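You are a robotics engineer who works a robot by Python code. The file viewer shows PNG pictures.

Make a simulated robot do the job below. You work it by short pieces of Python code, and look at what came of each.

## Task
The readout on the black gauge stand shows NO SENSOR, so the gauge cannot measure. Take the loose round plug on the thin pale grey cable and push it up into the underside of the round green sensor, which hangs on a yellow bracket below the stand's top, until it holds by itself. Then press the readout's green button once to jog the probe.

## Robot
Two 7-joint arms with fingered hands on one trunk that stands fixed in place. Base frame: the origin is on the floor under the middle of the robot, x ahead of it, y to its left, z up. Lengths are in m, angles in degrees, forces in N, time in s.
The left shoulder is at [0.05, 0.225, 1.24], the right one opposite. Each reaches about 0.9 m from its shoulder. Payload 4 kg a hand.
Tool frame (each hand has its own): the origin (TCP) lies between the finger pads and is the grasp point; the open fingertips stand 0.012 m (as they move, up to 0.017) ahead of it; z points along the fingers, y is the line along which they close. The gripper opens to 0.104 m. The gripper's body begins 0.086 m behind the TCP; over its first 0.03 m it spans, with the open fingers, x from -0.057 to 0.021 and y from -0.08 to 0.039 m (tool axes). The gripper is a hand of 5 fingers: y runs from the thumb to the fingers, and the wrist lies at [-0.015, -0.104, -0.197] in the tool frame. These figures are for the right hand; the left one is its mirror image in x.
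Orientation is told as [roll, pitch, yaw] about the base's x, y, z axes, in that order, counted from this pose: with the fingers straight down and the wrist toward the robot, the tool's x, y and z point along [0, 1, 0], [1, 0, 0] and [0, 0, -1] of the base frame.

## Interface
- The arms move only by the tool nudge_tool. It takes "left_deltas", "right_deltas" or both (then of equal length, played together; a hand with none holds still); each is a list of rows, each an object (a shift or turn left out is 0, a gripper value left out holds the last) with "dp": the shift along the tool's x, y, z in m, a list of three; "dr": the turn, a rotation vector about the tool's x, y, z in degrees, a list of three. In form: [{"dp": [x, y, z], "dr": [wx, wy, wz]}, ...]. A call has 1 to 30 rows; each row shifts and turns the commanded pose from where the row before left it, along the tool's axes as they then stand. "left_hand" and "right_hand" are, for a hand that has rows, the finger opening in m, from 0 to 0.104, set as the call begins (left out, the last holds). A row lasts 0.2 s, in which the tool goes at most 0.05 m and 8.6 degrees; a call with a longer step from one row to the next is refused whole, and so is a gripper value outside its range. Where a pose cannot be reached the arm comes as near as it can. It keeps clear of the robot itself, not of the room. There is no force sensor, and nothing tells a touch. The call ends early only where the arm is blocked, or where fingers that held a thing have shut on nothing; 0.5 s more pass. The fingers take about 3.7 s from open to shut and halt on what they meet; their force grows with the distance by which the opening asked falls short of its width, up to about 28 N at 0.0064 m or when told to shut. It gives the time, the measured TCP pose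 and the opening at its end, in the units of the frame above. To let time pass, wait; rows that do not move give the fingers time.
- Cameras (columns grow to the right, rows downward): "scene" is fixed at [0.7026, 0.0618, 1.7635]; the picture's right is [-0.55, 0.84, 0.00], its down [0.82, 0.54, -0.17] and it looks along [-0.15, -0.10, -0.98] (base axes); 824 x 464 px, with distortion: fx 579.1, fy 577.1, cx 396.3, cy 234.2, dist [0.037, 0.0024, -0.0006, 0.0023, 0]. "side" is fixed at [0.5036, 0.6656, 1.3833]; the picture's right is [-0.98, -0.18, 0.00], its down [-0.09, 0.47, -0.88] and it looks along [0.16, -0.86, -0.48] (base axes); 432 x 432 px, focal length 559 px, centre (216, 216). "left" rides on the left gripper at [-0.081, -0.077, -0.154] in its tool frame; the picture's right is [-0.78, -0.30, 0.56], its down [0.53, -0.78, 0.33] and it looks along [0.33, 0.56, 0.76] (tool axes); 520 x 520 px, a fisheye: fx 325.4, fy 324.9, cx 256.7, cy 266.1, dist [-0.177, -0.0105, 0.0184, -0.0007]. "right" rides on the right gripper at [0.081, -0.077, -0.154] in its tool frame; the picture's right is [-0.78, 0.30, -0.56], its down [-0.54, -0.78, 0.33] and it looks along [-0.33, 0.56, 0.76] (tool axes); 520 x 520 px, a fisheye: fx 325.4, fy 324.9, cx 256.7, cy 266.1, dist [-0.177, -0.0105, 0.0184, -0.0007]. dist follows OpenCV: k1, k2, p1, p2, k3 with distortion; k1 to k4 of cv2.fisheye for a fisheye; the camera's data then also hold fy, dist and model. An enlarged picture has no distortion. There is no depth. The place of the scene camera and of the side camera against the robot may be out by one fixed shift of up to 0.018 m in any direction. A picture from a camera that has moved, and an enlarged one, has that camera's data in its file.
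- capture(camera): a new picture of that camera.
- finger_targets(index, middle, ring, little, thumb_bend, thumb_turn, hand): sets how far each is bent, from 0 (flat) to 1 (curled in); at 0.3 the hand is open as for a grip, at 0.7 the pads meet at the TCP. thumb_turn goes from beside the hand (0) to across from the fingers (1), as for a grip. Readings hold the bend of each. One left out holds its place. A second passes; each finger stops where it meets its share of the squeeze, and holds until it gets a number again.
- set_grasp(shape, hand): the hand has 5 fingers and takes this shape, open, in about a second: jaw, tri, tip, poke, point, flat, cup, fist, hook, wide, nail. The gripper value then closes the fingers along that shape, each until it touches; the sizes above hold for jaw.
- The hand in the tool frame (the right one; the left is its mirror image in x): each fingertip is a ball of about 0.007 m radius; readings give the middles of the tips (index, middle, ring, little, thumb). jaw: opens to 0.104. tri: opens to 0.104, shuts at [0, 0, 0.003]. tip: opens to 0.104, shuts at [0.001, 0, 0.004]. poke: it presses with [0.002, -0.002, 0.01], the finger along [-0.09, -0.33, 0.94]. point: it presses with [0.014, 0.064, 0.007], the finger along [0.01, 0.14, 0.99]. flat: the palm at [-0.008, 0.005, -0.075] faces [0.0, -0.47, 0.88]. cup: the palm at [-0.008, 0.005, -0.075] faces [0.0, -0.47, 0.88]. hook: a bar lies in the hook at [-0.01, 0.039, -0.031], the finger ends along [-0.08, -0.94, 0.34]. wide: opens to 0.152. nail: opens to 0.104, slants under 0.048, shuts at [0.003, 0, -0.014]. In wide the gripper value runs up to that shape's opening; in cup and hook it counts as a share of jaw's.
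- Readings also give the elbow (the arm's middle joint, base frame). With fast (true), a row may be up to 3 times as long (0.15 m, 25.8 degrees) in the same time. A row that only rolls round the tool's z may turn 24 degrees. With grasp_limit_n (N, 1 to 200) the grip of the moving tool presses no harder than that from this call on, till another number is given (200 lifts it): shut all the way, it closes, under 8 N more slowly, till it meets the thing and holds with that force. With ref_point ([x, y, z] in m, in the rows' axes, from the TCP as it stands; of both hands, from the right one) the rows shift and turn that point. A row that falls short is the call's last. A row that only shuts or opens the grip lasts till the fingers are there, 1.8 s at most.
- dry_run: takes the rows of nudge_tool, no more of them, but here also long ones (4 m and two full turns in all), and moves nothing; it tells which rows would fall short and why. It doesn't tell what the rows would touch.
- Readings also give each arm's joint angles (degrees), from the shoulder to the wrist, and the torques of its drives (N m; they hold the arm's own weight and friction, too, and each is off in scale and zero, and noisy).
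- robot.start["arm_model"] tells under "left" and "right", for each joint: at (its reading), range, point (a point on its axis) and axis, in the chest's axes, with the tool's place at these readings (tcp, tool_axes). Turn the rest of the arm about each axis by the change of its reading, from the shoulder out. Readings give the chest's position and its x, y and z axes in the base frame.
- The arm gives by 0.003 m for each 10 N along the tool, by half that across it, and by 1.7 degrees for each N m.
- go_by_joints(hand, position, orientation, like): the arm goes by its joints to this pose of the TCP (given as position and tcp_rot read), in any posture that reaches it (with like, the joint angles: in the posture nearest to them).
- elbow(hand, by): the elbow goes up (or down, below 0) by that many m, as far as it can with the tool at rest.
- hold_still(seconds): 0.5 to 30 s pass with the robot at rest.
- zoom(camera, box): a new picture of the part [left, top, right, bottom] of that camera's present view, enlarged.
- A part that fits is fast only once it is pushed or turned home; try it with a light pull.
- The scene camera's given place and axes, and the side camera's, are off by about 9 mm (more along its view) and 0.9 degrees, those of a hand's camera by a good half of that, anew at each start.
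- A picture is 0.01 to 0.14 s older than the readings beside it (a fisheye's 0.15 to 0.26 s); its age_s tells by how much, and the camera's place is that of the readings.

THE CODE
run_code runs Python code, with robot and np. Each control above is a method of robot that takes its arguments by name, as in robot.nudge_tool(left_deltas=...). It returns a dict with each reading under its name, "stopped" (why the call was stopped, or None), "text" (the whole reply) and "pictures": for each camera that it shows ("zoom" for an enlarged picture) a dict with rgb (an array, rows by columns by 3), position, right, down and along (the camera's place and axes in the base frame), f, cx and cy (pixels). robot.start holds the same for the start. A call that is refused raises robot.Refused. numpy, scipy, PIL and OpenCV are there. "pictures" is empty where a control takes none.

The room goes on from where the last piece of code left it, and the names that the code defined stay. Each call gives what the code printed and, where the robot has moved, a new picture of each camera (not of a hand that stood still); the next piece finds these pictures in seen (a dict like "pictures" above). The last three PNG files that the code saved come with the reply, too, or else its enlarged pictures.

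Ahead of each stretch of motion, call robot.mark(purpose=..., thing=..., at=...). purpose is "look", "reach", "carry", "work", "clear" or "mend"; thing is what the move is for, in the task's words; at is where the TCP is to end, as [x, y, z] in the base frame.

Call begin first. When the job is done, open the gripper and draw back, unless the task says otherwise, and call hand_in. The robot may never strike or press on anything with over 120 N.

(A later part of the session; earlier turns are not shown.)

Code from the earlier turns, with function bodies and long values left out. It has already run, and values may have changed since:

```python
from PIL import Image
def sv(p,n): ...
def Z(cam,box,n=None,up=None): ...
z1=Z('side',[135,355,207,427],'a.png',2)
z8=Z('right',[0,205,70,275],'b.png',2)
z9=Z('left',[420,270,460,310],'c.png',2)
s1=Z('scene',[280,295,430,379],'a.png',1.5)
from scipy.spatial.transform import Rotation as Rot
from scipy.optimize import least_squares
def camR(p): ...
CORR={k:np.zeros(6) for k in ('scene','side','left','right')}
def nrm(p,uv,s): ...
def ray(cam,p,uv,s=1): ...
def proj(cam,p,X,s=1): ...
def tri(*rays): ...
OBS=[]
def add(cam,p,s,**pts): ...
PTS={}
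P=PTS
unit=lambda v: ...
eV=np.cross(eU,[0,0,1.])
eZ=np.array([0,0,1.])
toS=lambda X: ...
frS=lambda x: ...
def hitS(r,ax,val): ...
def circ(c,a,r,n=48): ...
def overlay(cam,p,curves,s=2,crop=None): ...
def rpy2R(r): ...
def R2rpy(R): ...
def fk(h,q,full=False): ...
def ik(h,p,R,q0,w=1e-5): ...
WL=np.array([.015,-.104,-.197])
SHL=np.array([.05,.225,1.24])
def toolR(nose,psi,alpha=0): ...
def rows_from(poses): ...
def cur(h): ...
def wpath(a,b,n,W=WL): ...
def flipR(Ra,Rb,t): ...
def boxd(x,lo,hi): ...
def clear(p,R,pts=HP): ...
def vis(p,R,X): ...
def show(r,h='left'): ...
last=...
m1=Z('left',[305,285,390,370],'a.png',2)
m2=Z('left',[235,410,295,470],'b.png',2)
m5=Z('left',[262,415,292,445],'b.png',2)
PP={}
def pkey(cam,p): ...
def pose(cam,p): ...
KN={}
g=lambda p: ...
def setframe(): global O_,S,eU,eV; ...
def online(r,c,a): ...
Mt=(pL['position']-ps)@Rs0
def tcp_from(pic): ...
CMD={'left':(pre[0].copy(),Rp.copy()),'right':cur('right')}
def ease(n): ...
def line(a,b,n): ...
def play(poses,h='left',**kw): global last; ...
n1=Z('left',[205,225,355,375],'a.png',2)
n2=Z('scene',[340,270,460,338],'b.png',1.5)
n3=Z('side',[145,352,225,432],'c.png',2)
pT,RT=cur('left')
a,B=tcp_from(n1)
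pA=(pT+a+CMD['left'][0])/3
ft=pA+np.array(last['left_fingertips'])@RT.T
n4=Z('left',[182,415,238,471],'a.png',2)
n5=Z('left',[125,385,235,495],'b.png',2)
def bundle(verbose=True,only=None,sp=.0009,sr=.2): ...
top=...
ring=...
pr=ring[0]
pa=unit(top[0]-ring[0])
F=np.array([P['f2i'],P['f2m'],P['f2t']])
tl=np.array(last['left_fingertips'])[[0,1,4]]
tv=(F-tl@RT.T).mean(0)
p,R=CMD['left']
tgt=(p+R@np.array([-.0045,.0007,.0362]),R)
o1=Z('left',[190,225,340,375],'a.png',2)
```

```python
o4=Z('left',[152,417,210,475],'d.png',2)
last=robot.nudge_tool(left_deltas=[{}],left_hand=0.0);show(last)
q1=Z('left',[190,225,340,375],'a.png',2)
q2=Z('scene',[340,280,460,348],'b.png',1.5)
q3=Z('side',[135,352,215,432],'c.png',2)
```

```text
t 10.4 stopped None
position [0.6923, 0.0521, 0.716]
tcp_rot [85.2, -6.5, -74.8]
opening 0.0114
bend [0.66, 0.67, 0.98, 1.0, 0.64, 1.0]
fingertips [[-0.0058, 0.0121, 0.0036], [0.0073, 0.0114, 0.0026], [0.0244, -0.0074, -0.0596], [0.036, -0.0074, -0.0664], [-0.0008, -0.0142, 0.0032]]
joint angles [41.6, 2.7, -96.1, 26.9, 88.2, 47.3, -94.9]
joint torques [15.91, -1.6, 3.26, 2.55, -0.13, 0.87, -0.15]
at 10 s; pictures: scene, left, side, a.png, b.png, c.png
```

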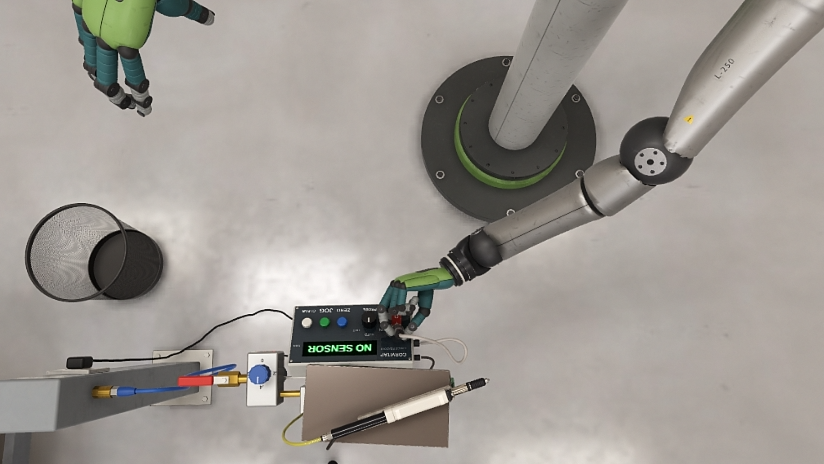

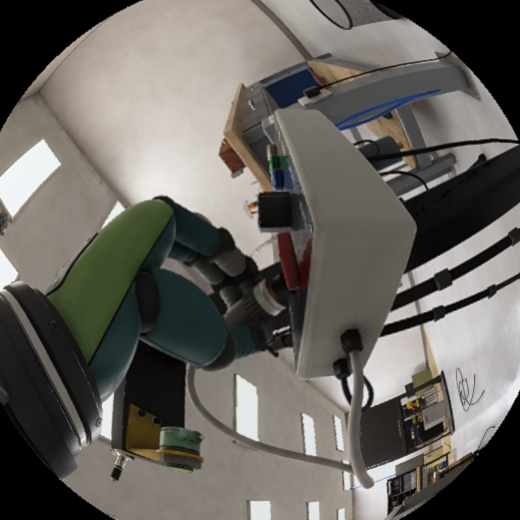

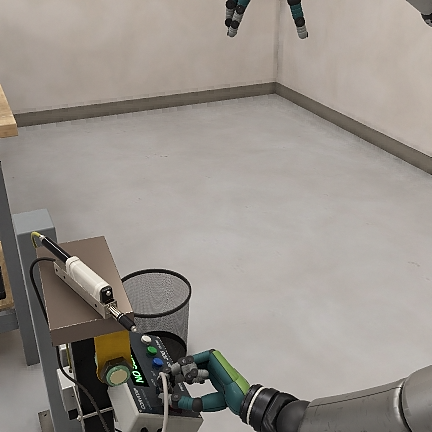

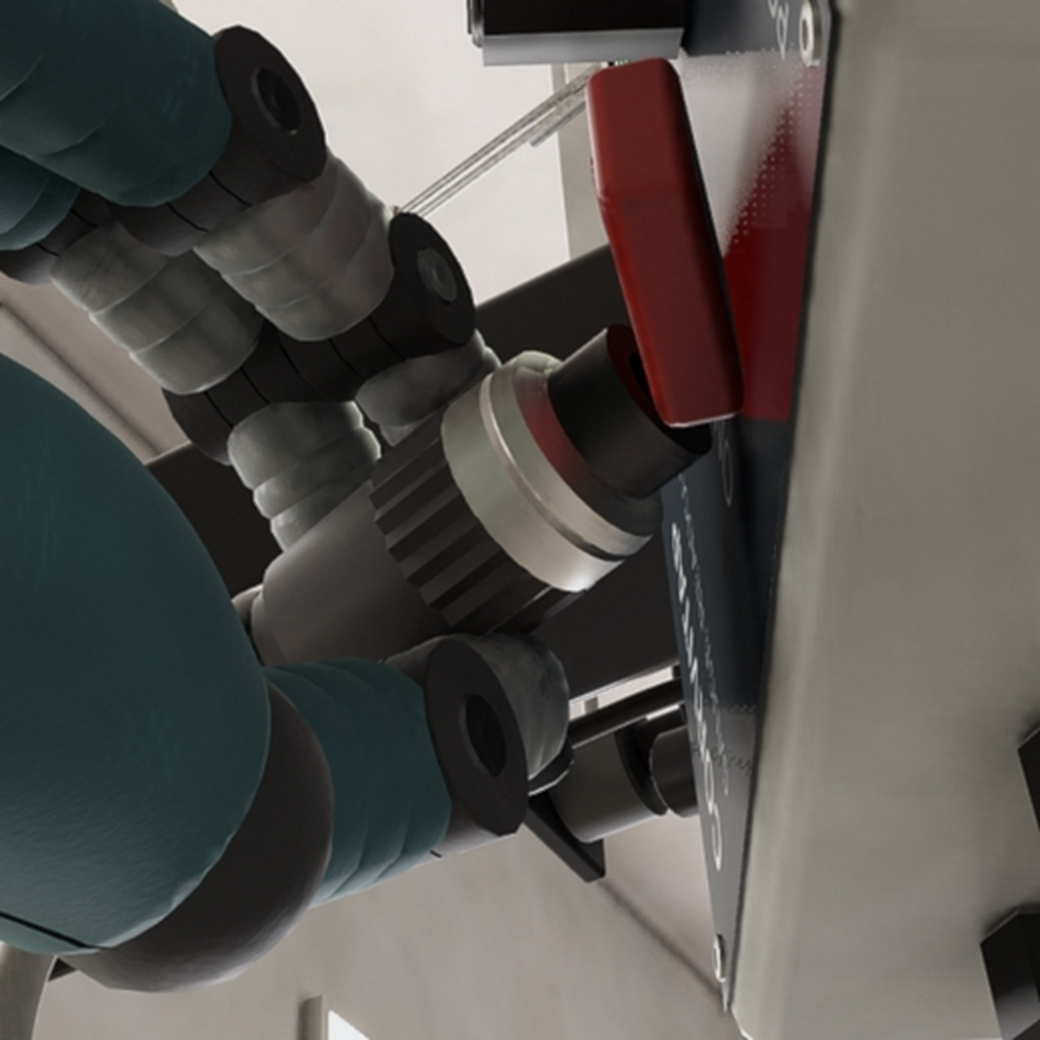

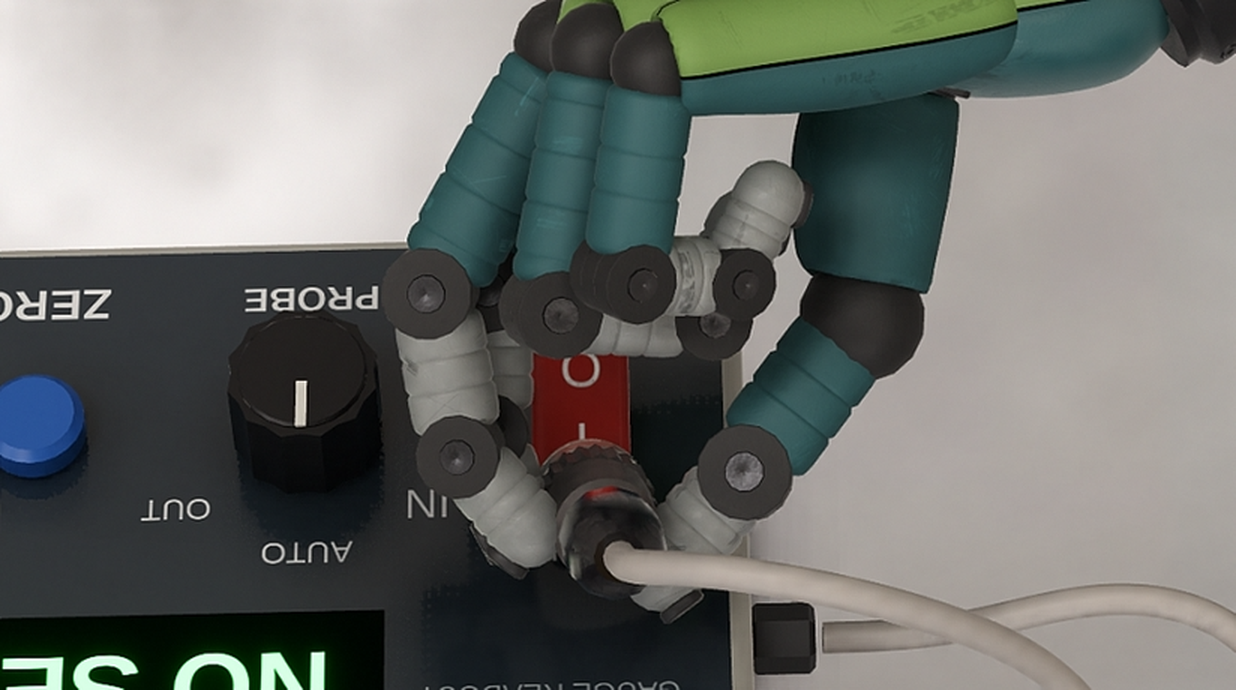

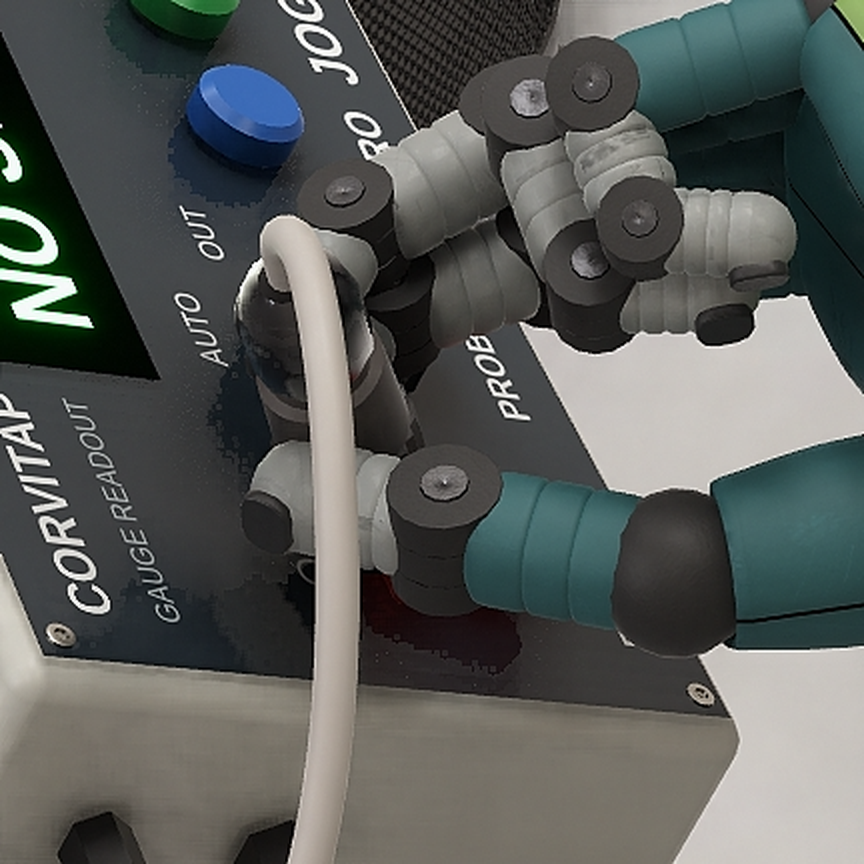

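```python
t2=tri(ray('scene',q2,(621,560),1.5),ray('side',q3,(280,275),2))
g2=tri(ray('scene',q2,(599,497),1.5),ray('left',q1,(583,447),2))
print(t2,g2,np.linalg.norm(t2[0]-g2[0]))
pT,RT=cur('left')
aT=unit(g2[0]-t2[0])@RT;rT=(g2[0]-pT)@RT;nT=rT+aT*.0095
print('axis',aT,'ring',rT,'nose',nT)
def insR(aT,psi):
    R=toolR(eZ,psi);a=R@aT;v=np.cross(a,eZ)
    return Rot.from_rotvec(unit(v)*np.arcsin(np.linalg.norm(v))).as_matrix()@R
PIN=frS([.029,-.025,.8235])
for ps in(-55,-45,-35,-25,-15,-5):
    R=insR(aT,ps);p=PIN-eZ*.012-R@nT
    print(ps,np.linalg.norm(p+R@WL-SHL).round(4),'cam',toS(p+R@Mt))
Image.open('d.png').save('a.png')
```

```text
(array([0.6941, 0.0609, 0.748 ]), [0.35, 0.35]) (array([0.6866, 0.0508, 0.6952]), [0.09, 0.09]) 0.05425335386459965
axis [-0.9945  0.0307 -0.1003] ring [-0.021  -0.0026 -0.0041] nose [-0.0305 -0.0024 -0.0051]
-55 0.6708 cam [-0.0581  0.1122  0.8753]
-45 0.66 cam [-0.0806  0.095   0.8753]
-35 0.6561 cam [-0.0998  0.0741  0.8753]
-25 0.6591 cam [-0.115   0.0503  0.8753]
-15 0.6689 cam [-0.1259  0.0241  0.8753]
-5 0.685 cam [-0.1321 -0.0035  0.8753]
at 10 s; pictures: a.png
```

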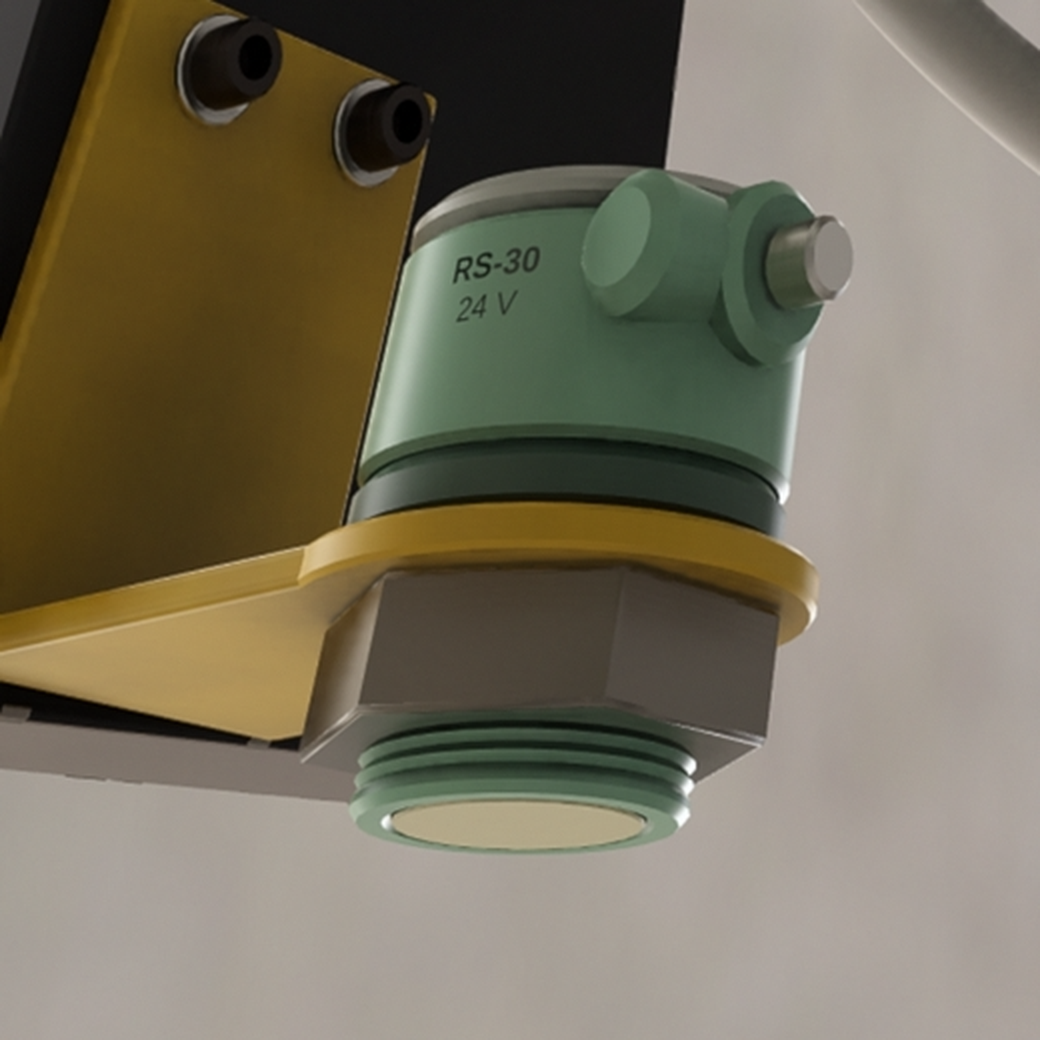

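```python
add('left',o4,2,FC=(518,825),N1=(300,762),N2=(357,706),N3=(607,702),N4=(767,743),PIN=(833,257),B1=(253,57),B2=(408,117))
add('left',o1,2,A=(729,957),B=(823,28))
OBS[:]=[(o[:4]+(o[4]*3,) if (o[3] in('N2','N3') and o[0]!='side') else o) for o in OBS]
bundle(only=['A','B','G','FC','PIN','T1']);setframe()
print('PIN',toS(P['PIN']),'FC',toS(P['FC']))
PIN=P['PIN'].copy()
cs=[circ(PIN,eZ,.003),circ(PIN+eZ*.0006,eZ,.0036),circ(PIN+eZ*.0054,eZ,.0036),circ(PIN+eZ*.0054,eZ,.007)]
ims=[overlay('left',p,cs,s,(PIN+eZ*.004,250)) for p,s in [(m5,4),(n4,4),(o4,4)]]
Image.fromarray(np.hstack(ims)).save('a.png')
Ri=insR(aT,-24);pend=PIN-eZ*.016-Ri@nT
p0,Rc=CMD['left']
from scipy.interpolate import CubicSpline
N=30
w=np.r_[0,0,.25,.6,np.ones(20),.7,.4,.15,0,0,0];tt=np.cumsum(w)/w.sum()
cs_=CubicSpline([0,4,9,16,23,30],[p0,p0+eZ*.03-eV*.004,frS([-.072,-.058,.765]),frS([-.068,-.03,.772]),frS([-.035,-.015,.775]),pend],bc_type='clamped')
fl=[(cs_(i+1),flipR(Rc,Ri,tt[i])) for i in range(N)]
HP2=np.array([nT,nT-aT*.064,nT-aT*.085,[-.006,.012,.003],[0,-.014,.003],[-.012,.025,-.012],[-.016,.04,-.035],[-.02,.035,-.075],[.045,.02,-.07],[.04,.012,-.035],[0,-.03,-.02],[0,-.045,-.06],[0,-.055,-.1],[.058,-.03,-.11],Mt,WL])
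q=np.array(last['left_joint angles'])
for i,(p,R) in enumerate(fl):
    q,e=ik('left',p,R,q);x=toS(p+HP2@R.T)
    if i%3==2: print(i,toS(p),q.round(0),'sensor',boxd(x,[.004,-.035,.823],[.054,.015,.92]).min().round(3),'top',boxd(x,[0,-.2,.915],[.1,.056,.99]).min().round(3),'minz',x[:-2,2].min().round(3),'cam',x[-2].round(2))
rw=rows_from([CMD['left']]+fl);print(max(np.linalg.norm(r['dr']) for r in rw))
print(robot.dry_run(left_deltas=rw)['text'])
```

```text
scene [ 8.4551 -3.467  -1.6238] [ 0.1897 -0.6897 -0.2119]
side [ 6.8272  8.0178 -5.256 ] [ 0.1766  0.0594 -0.023 ]
left [ 3.2397  5.3046 -9.2743] [ 0.1444 -0.1251 -0.255 ]
right [ 2.5169 -0.4209 -6.4577] [-0.0233  0.1275 -0.1999]
left [-1.1227  0.1567  1.728 ] [ 0.1512  0.0424 -0.8431]
left [ 0.5144  0.9143 -1.6616] [-0.0752 -0.0961  0.1604]
left [ 0.3039 -0.9594  0.1012] [-0.045  -0.0922  0.1075]
left [ 0.4264  0.235  -0.3537] [0.0234 0.1043 0.0305]
right [ 0.2103 -0.0378 -0.1766] [-0.0076  0.0412 -0.0635]
A [0.7185 0.0963 0.7095] [0.5 0.6 0.6] 
B [0.6386 0.0415 0.6533] [0.5 0.6 0.6] 
FC [0.7144 0.1726 0.8542] [0.5 0.6 0.7] 
G [ 0.7506 -0.0713  0.6766] [0.7 0.7 0.8] 
PIN [0.7371 0.1399 0.8245] [0.9 0.7 0.8] 
T1 [0.6971 0.1457 0.9407] [0.6 0.7 0.9] 
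rms 0.5611913344695072 [('scene', 'f2m', array([ 0.6, -2. ]))]
PIN [ 0.0312 -0.0257  0.8245] FC [0.0287 0.0141 0.8542]
2 [-0.0536 -0.0777  0.7361] [  42.    8.  -94.   37.   91.   46. -101.] sensor 0.066 top 0.134 minz 0.706 cam [-0.19  0.03  0.66]
5 [-0.0622 -0.0714  0.7579] [ 41.  11. -91.  46.  92.  52. -88.] sensor 0.051 top 0.12 minz 0.731 cam [-0.22  0.01  0.68]
8 [-0.072 -0.058  0.765] [ 39.  13. -88.  49.  92.  59. -69.] sensor 0.056 top 0.129 minz 0.746 cam [-0.24 -0.    0.7 ]
11 [-0.0739 -0.0451  0.7687] [ 36.  13. -85.  50.  94.  64. -50.] sensor 0.065 top 0.137 minz 0.749 cam [-0.26 -0.01  0.73]
14 [-0.0698 -0.0336  0.7713] [ 34.  13. -81.  50.  97.  67. -31.] sensor 0.078 top 0.127 minz 0.752 cam [-0.26 -0.01  0.77]
17 [-0.0639 -0.0232  0.773 ] [ 33.  13. -77.  51. 101.  67. -13.] sensor 0.069 top 0.114 minz 0.74 cam [-0.25  0.01  0.81]
20 [-0.0516 -0.0161  0.7742] [ 31.  13. -73.  52. 105.  65.   4.] sensor 0.052 top 0.108 minz 0.727 cam [-0.23  0.02  0.84]
23 [-0.0233 -0.0159  0.7755] [ 32.  12. -68.  49. 110.  58.  22.] sensor 0.029 top 0.109 minz 0.722 cam [-0.18  0.05  0.86]
26 [ 0.0153 -0.0216  0.777 ] [ 36.   9. -66.  41. 111.  52.  33.] sensor 0.015 top 0.107 minz 0.723 cam [-0.13  0.05  0.87]
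29 [ 0.0351 -0.0254  0.7777] [ 39.   6. -67.  33. 110.  50.  38.] sensor 0.015 top 0.107 minz 0.723 cam [-0.11  0.05  0.87]
7.632456917666583
every row is in reach
left fingertips at the last pose, as now bent (base frame): [[0.749, 0.151, 0.784], [0.747, 0.151, 0.771], [0.681, 0.161, 0.76], [0.674, 0.164, 0.748], [0.737, 0.127, 0.778]]
at 10 s; pictures: scene, side, a.png
```

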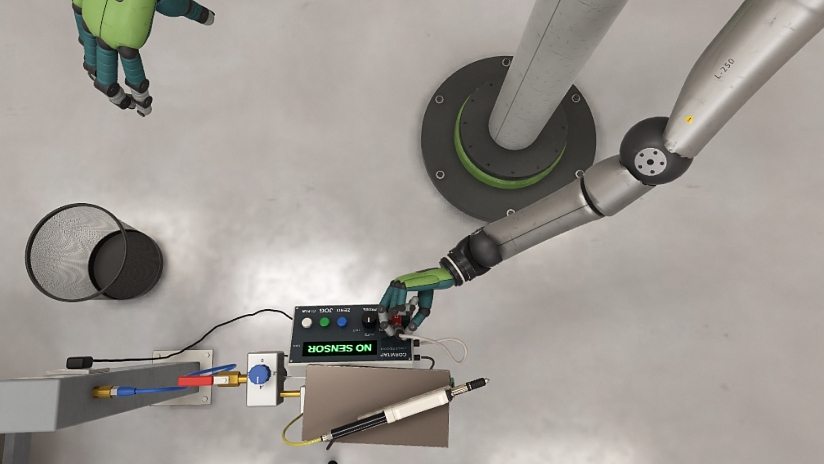

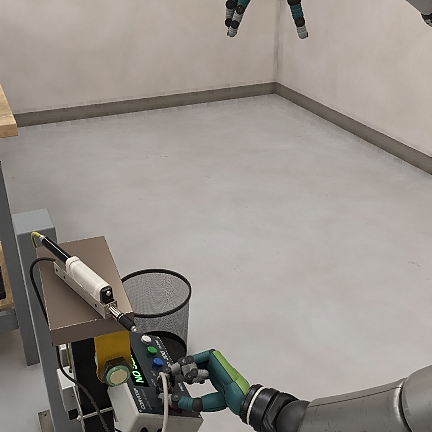

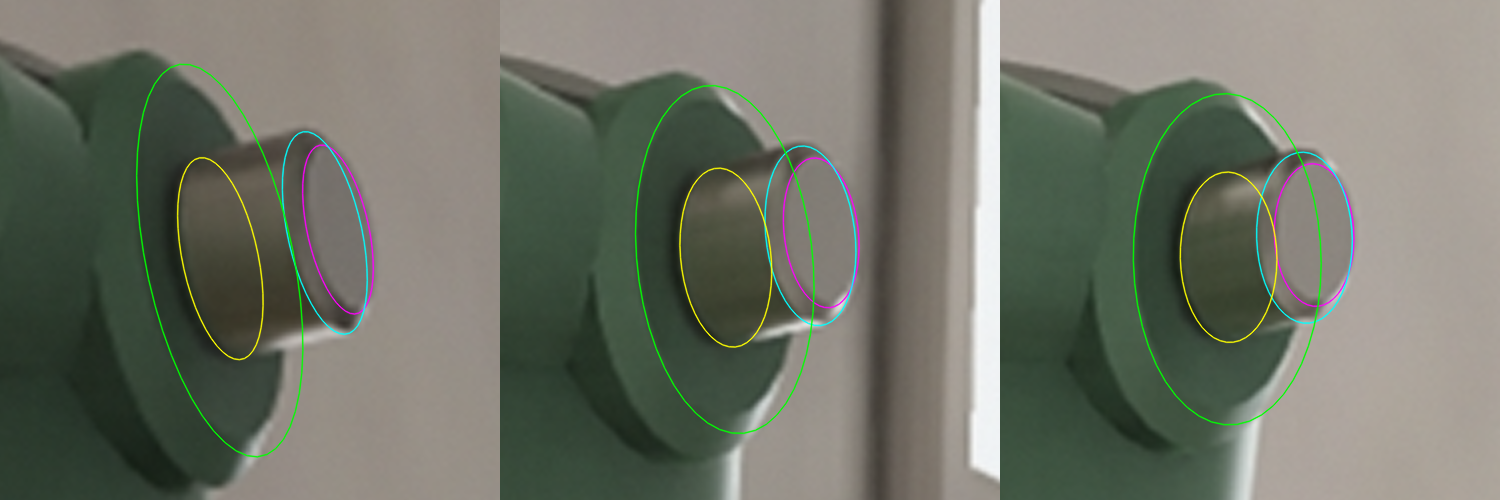

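```python
robot.mark(purpose='carry',thing='loose round plug',at=[float(x) for x in pend])
play(fl)
u1=Z('left',[200,210,350,360],'a.png',2)
u2=Z('side',[80,352,160,432],'b.png',2)
u3=Z('right',[0,160,45,205],'c.png',2)
```

```text
t 16.7 stopped None
position [0.7404, 0.1433, 0.7778]
tcp_rot [-84.5, -1.7, 66.1]
opening 0.0008
bend [0.71, 0.72, 1.0, 1.0, 0.73, 1.0]
fingertips [[-0.0097, 0.0037, 0.0026], [0.0092, 0.0005, 0.0009], [0.0252, -0.0039, -0.0656], [0.0362, -0.0044, -0.0704], [-0.0001, 0.0035, -0.0027]]
joint angles [39.2, 6.2, -67.1, 32.8, 109.5, 49.9, 38.0]
joint torques [16.67, -1.25, 2.19, 4.68, -0.71, 0.63, -0.06]
err mm [0.1624 1.2423 0.0706] deg [-0.1588 -0.2126  0.1806]
["left joints allow a turn about the tool's z of: [10.0, -50.0]"]
at 17 s; pictures: scene, left, side, a.png, b.png, c.png
```

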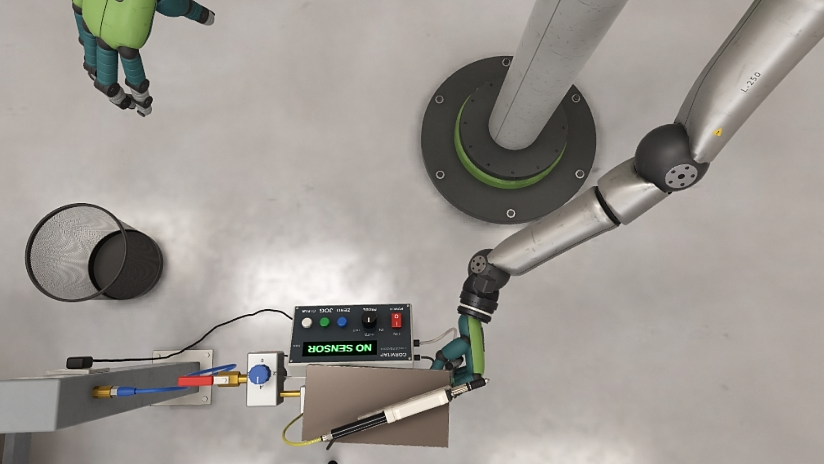

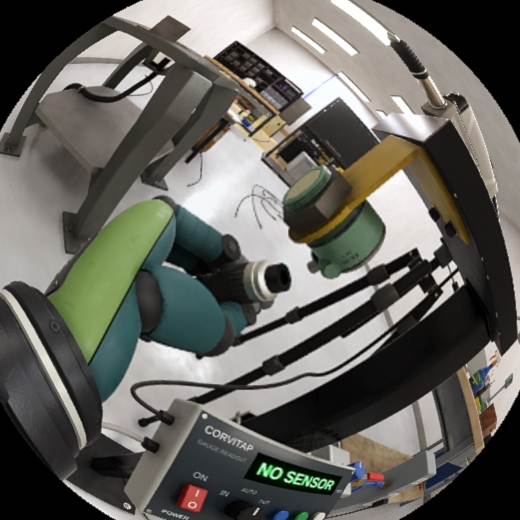

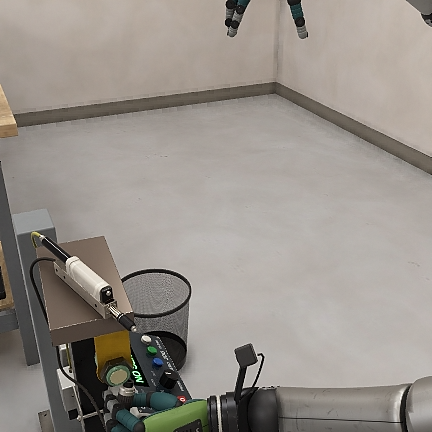

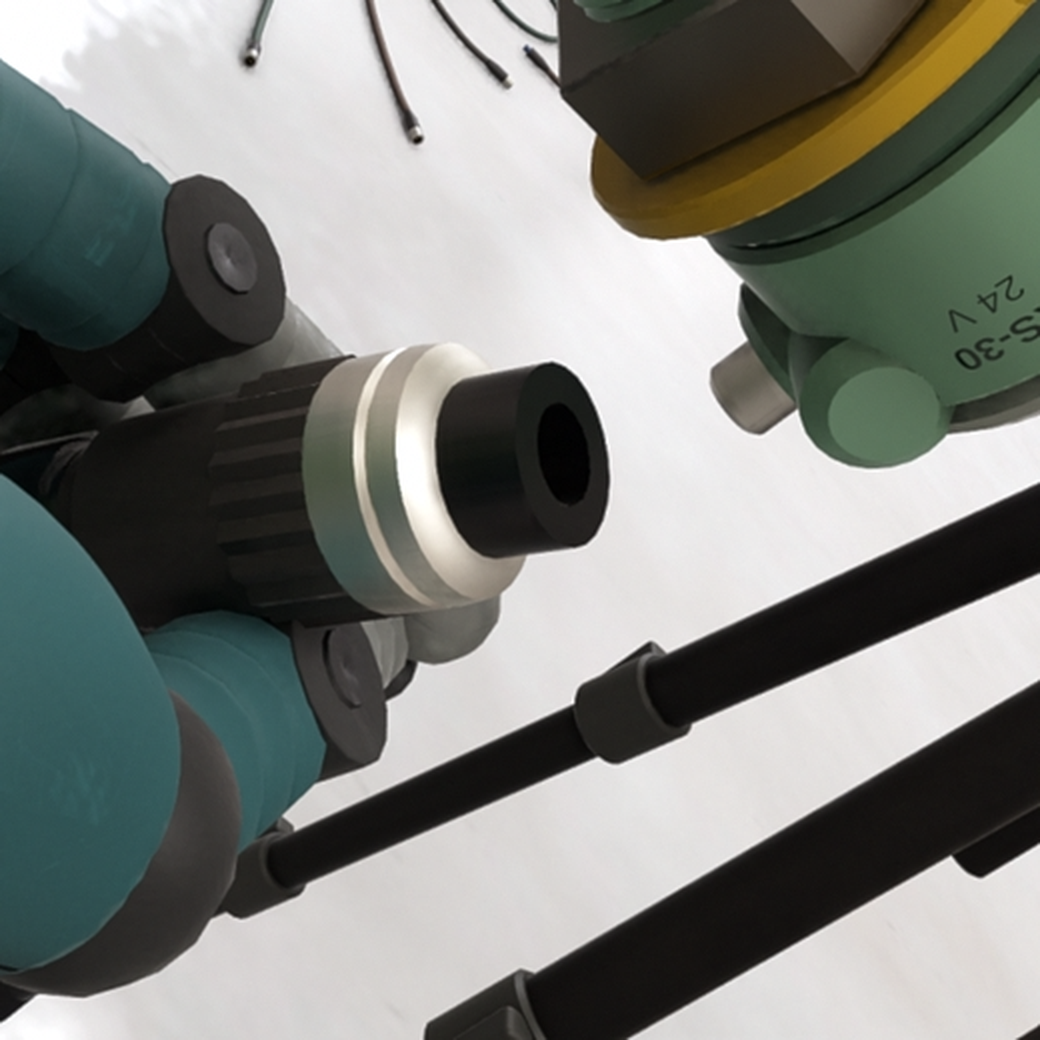

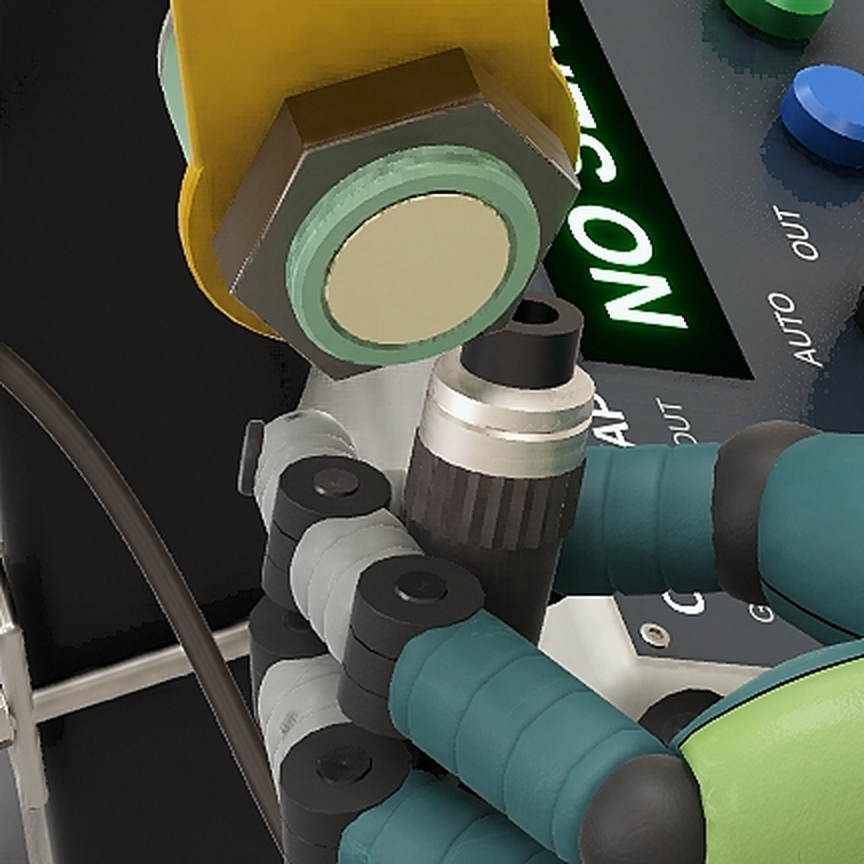

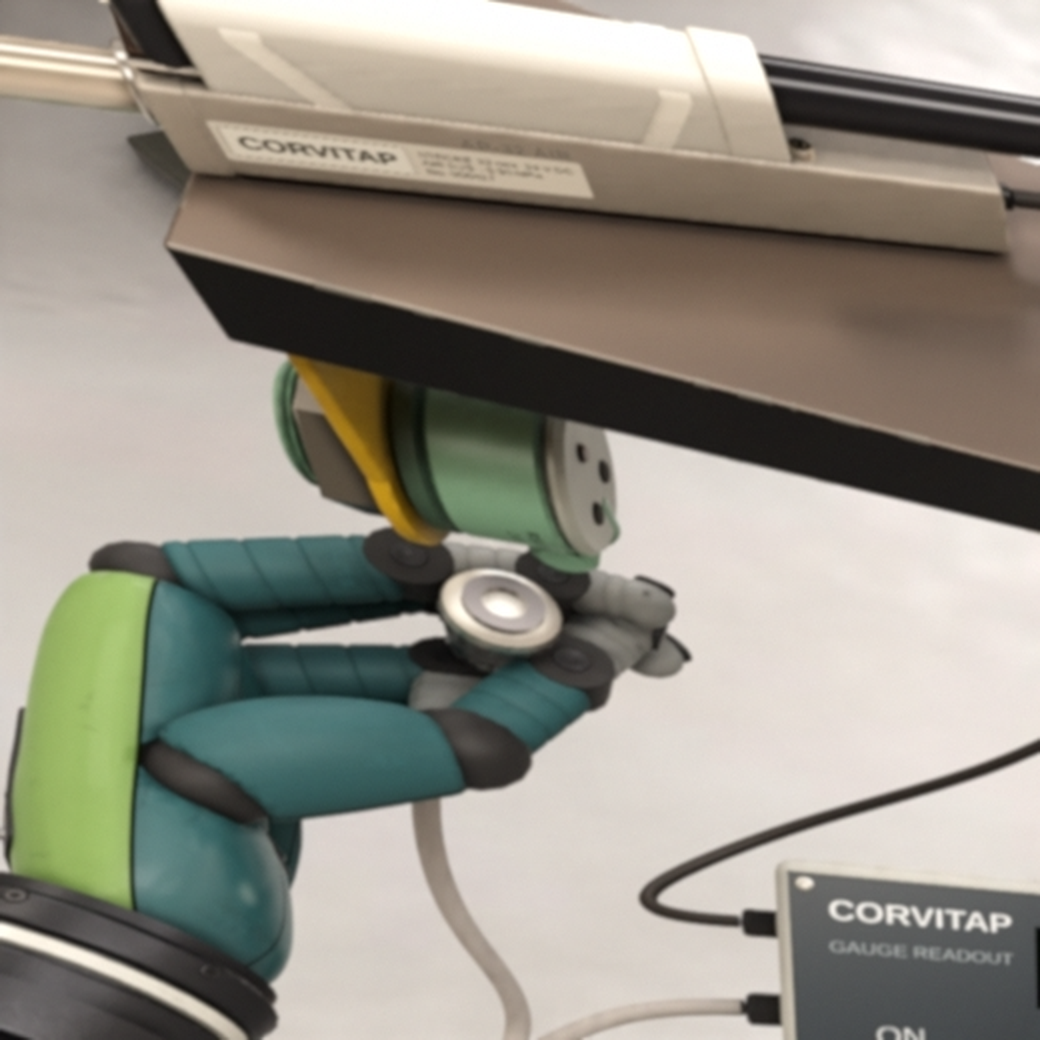

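```python
v1=Z('left',[235,245,305,315],'a.png',2)
v2=Z('right',[4,178,24,198],'b.png',2)
v3=Z('scene',[400,320,520,388],'c.png',1.5)
nz=tri(ray('left',u1,(562,455),2),ray('side',u2,(529,314),2),ray('right',u3,(504,602),2));print(nz,toS(nz[0]))
pT,RT=cur('left');print((nz[0]-pT)@RT)
```

```text
(array([0.7126, 0.144 , 0.8195]), [2.35, 0.43, 2.44]) [ 0.0125 -0.0095  0.8195]
[-0.0394 -0.0093 -0.0296]
at 17 s; pictures: a.png, b.png, c.png
```

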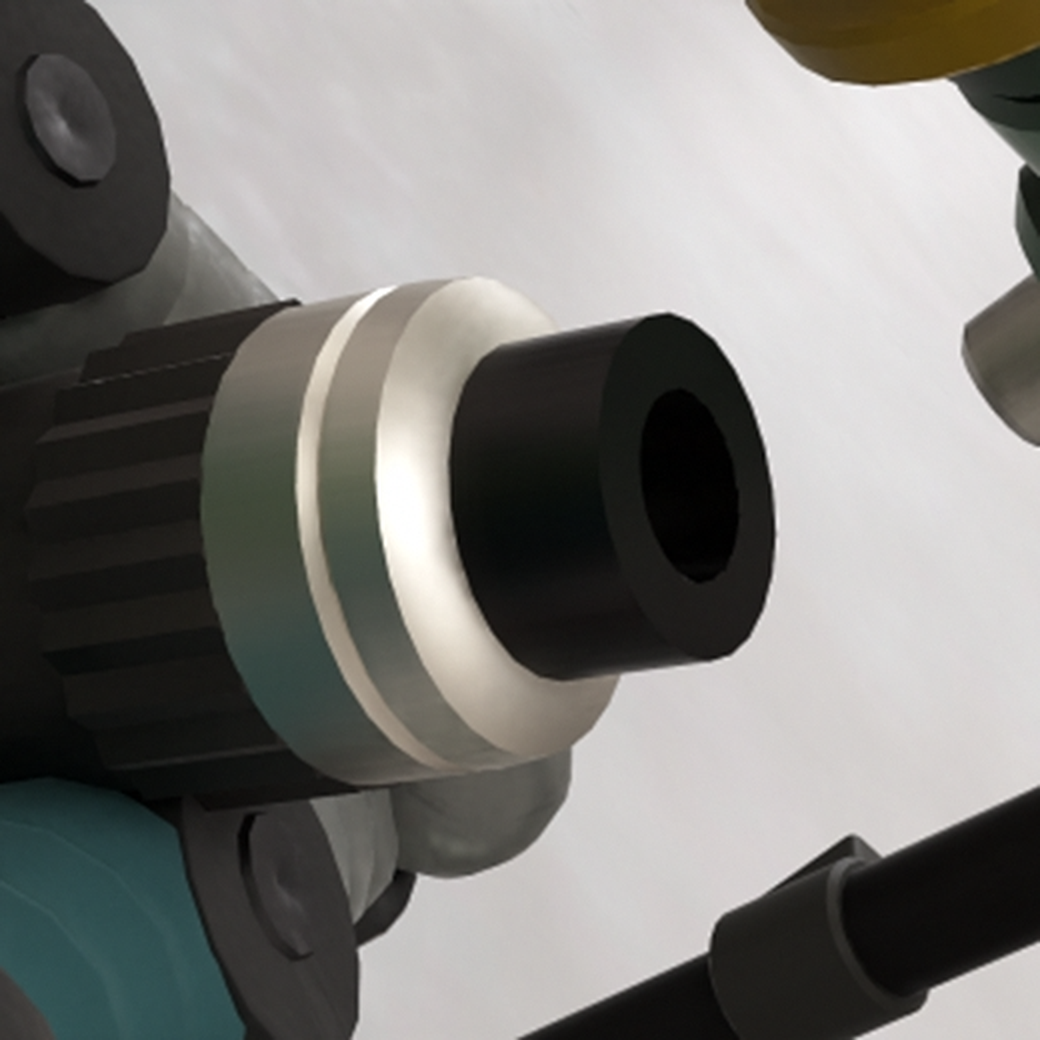

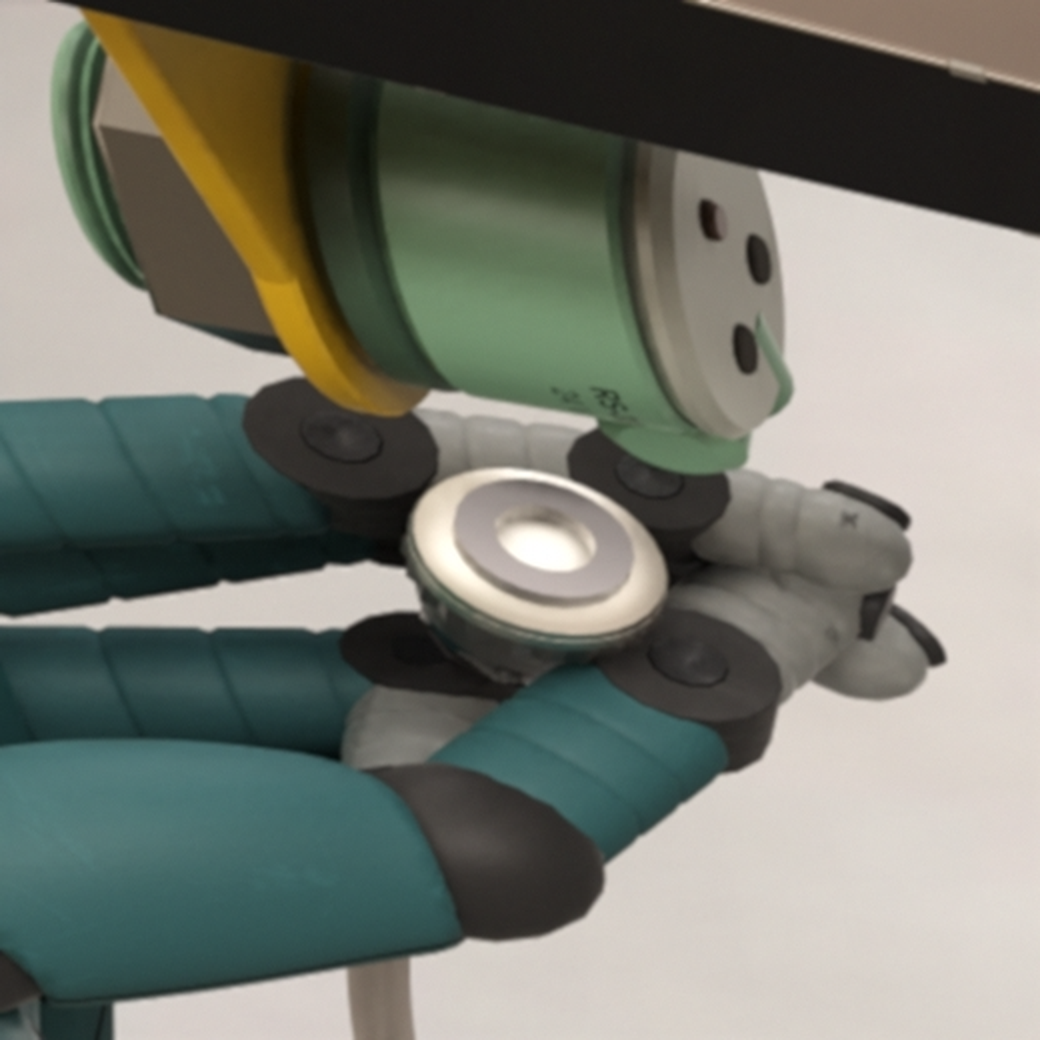

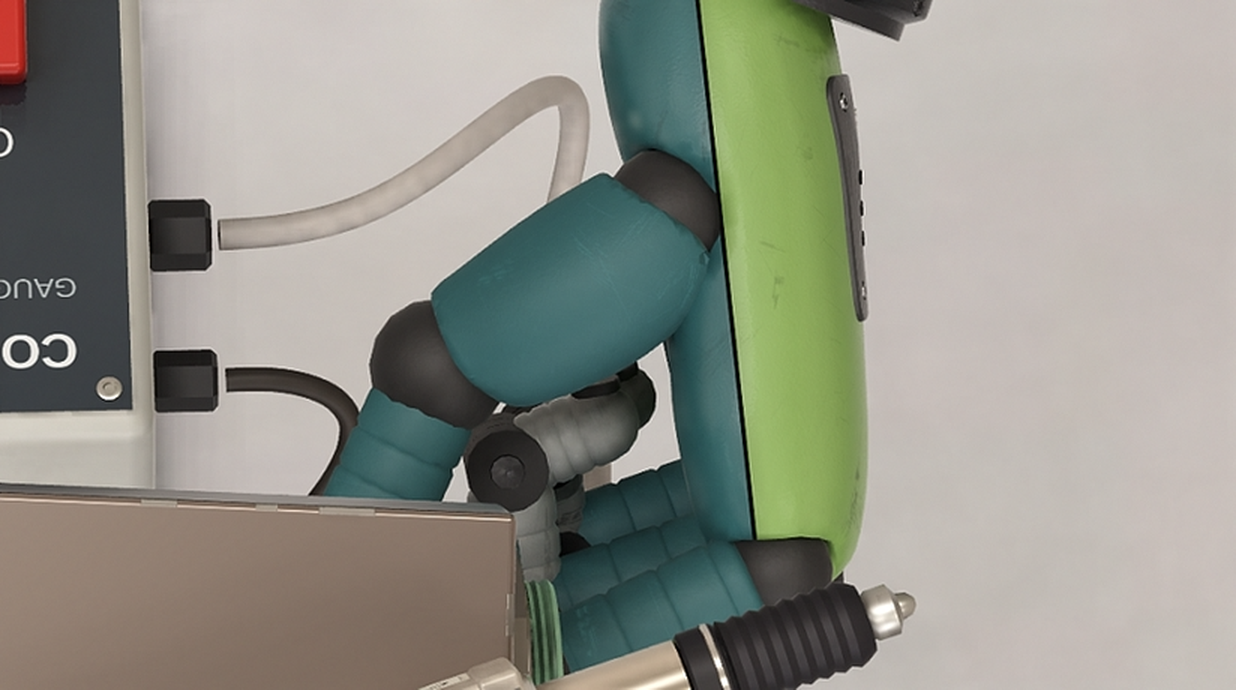

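```python
v4=Z('left',[270,160,400,290],'a.png',2)
v5=Z('left',[160,390,290,520],'b.png',2)
v6=Z('left',[360,20,490,150],'c.png',2)
```

```text
at 17 s; pictures: a.png, b.png, c.png
```

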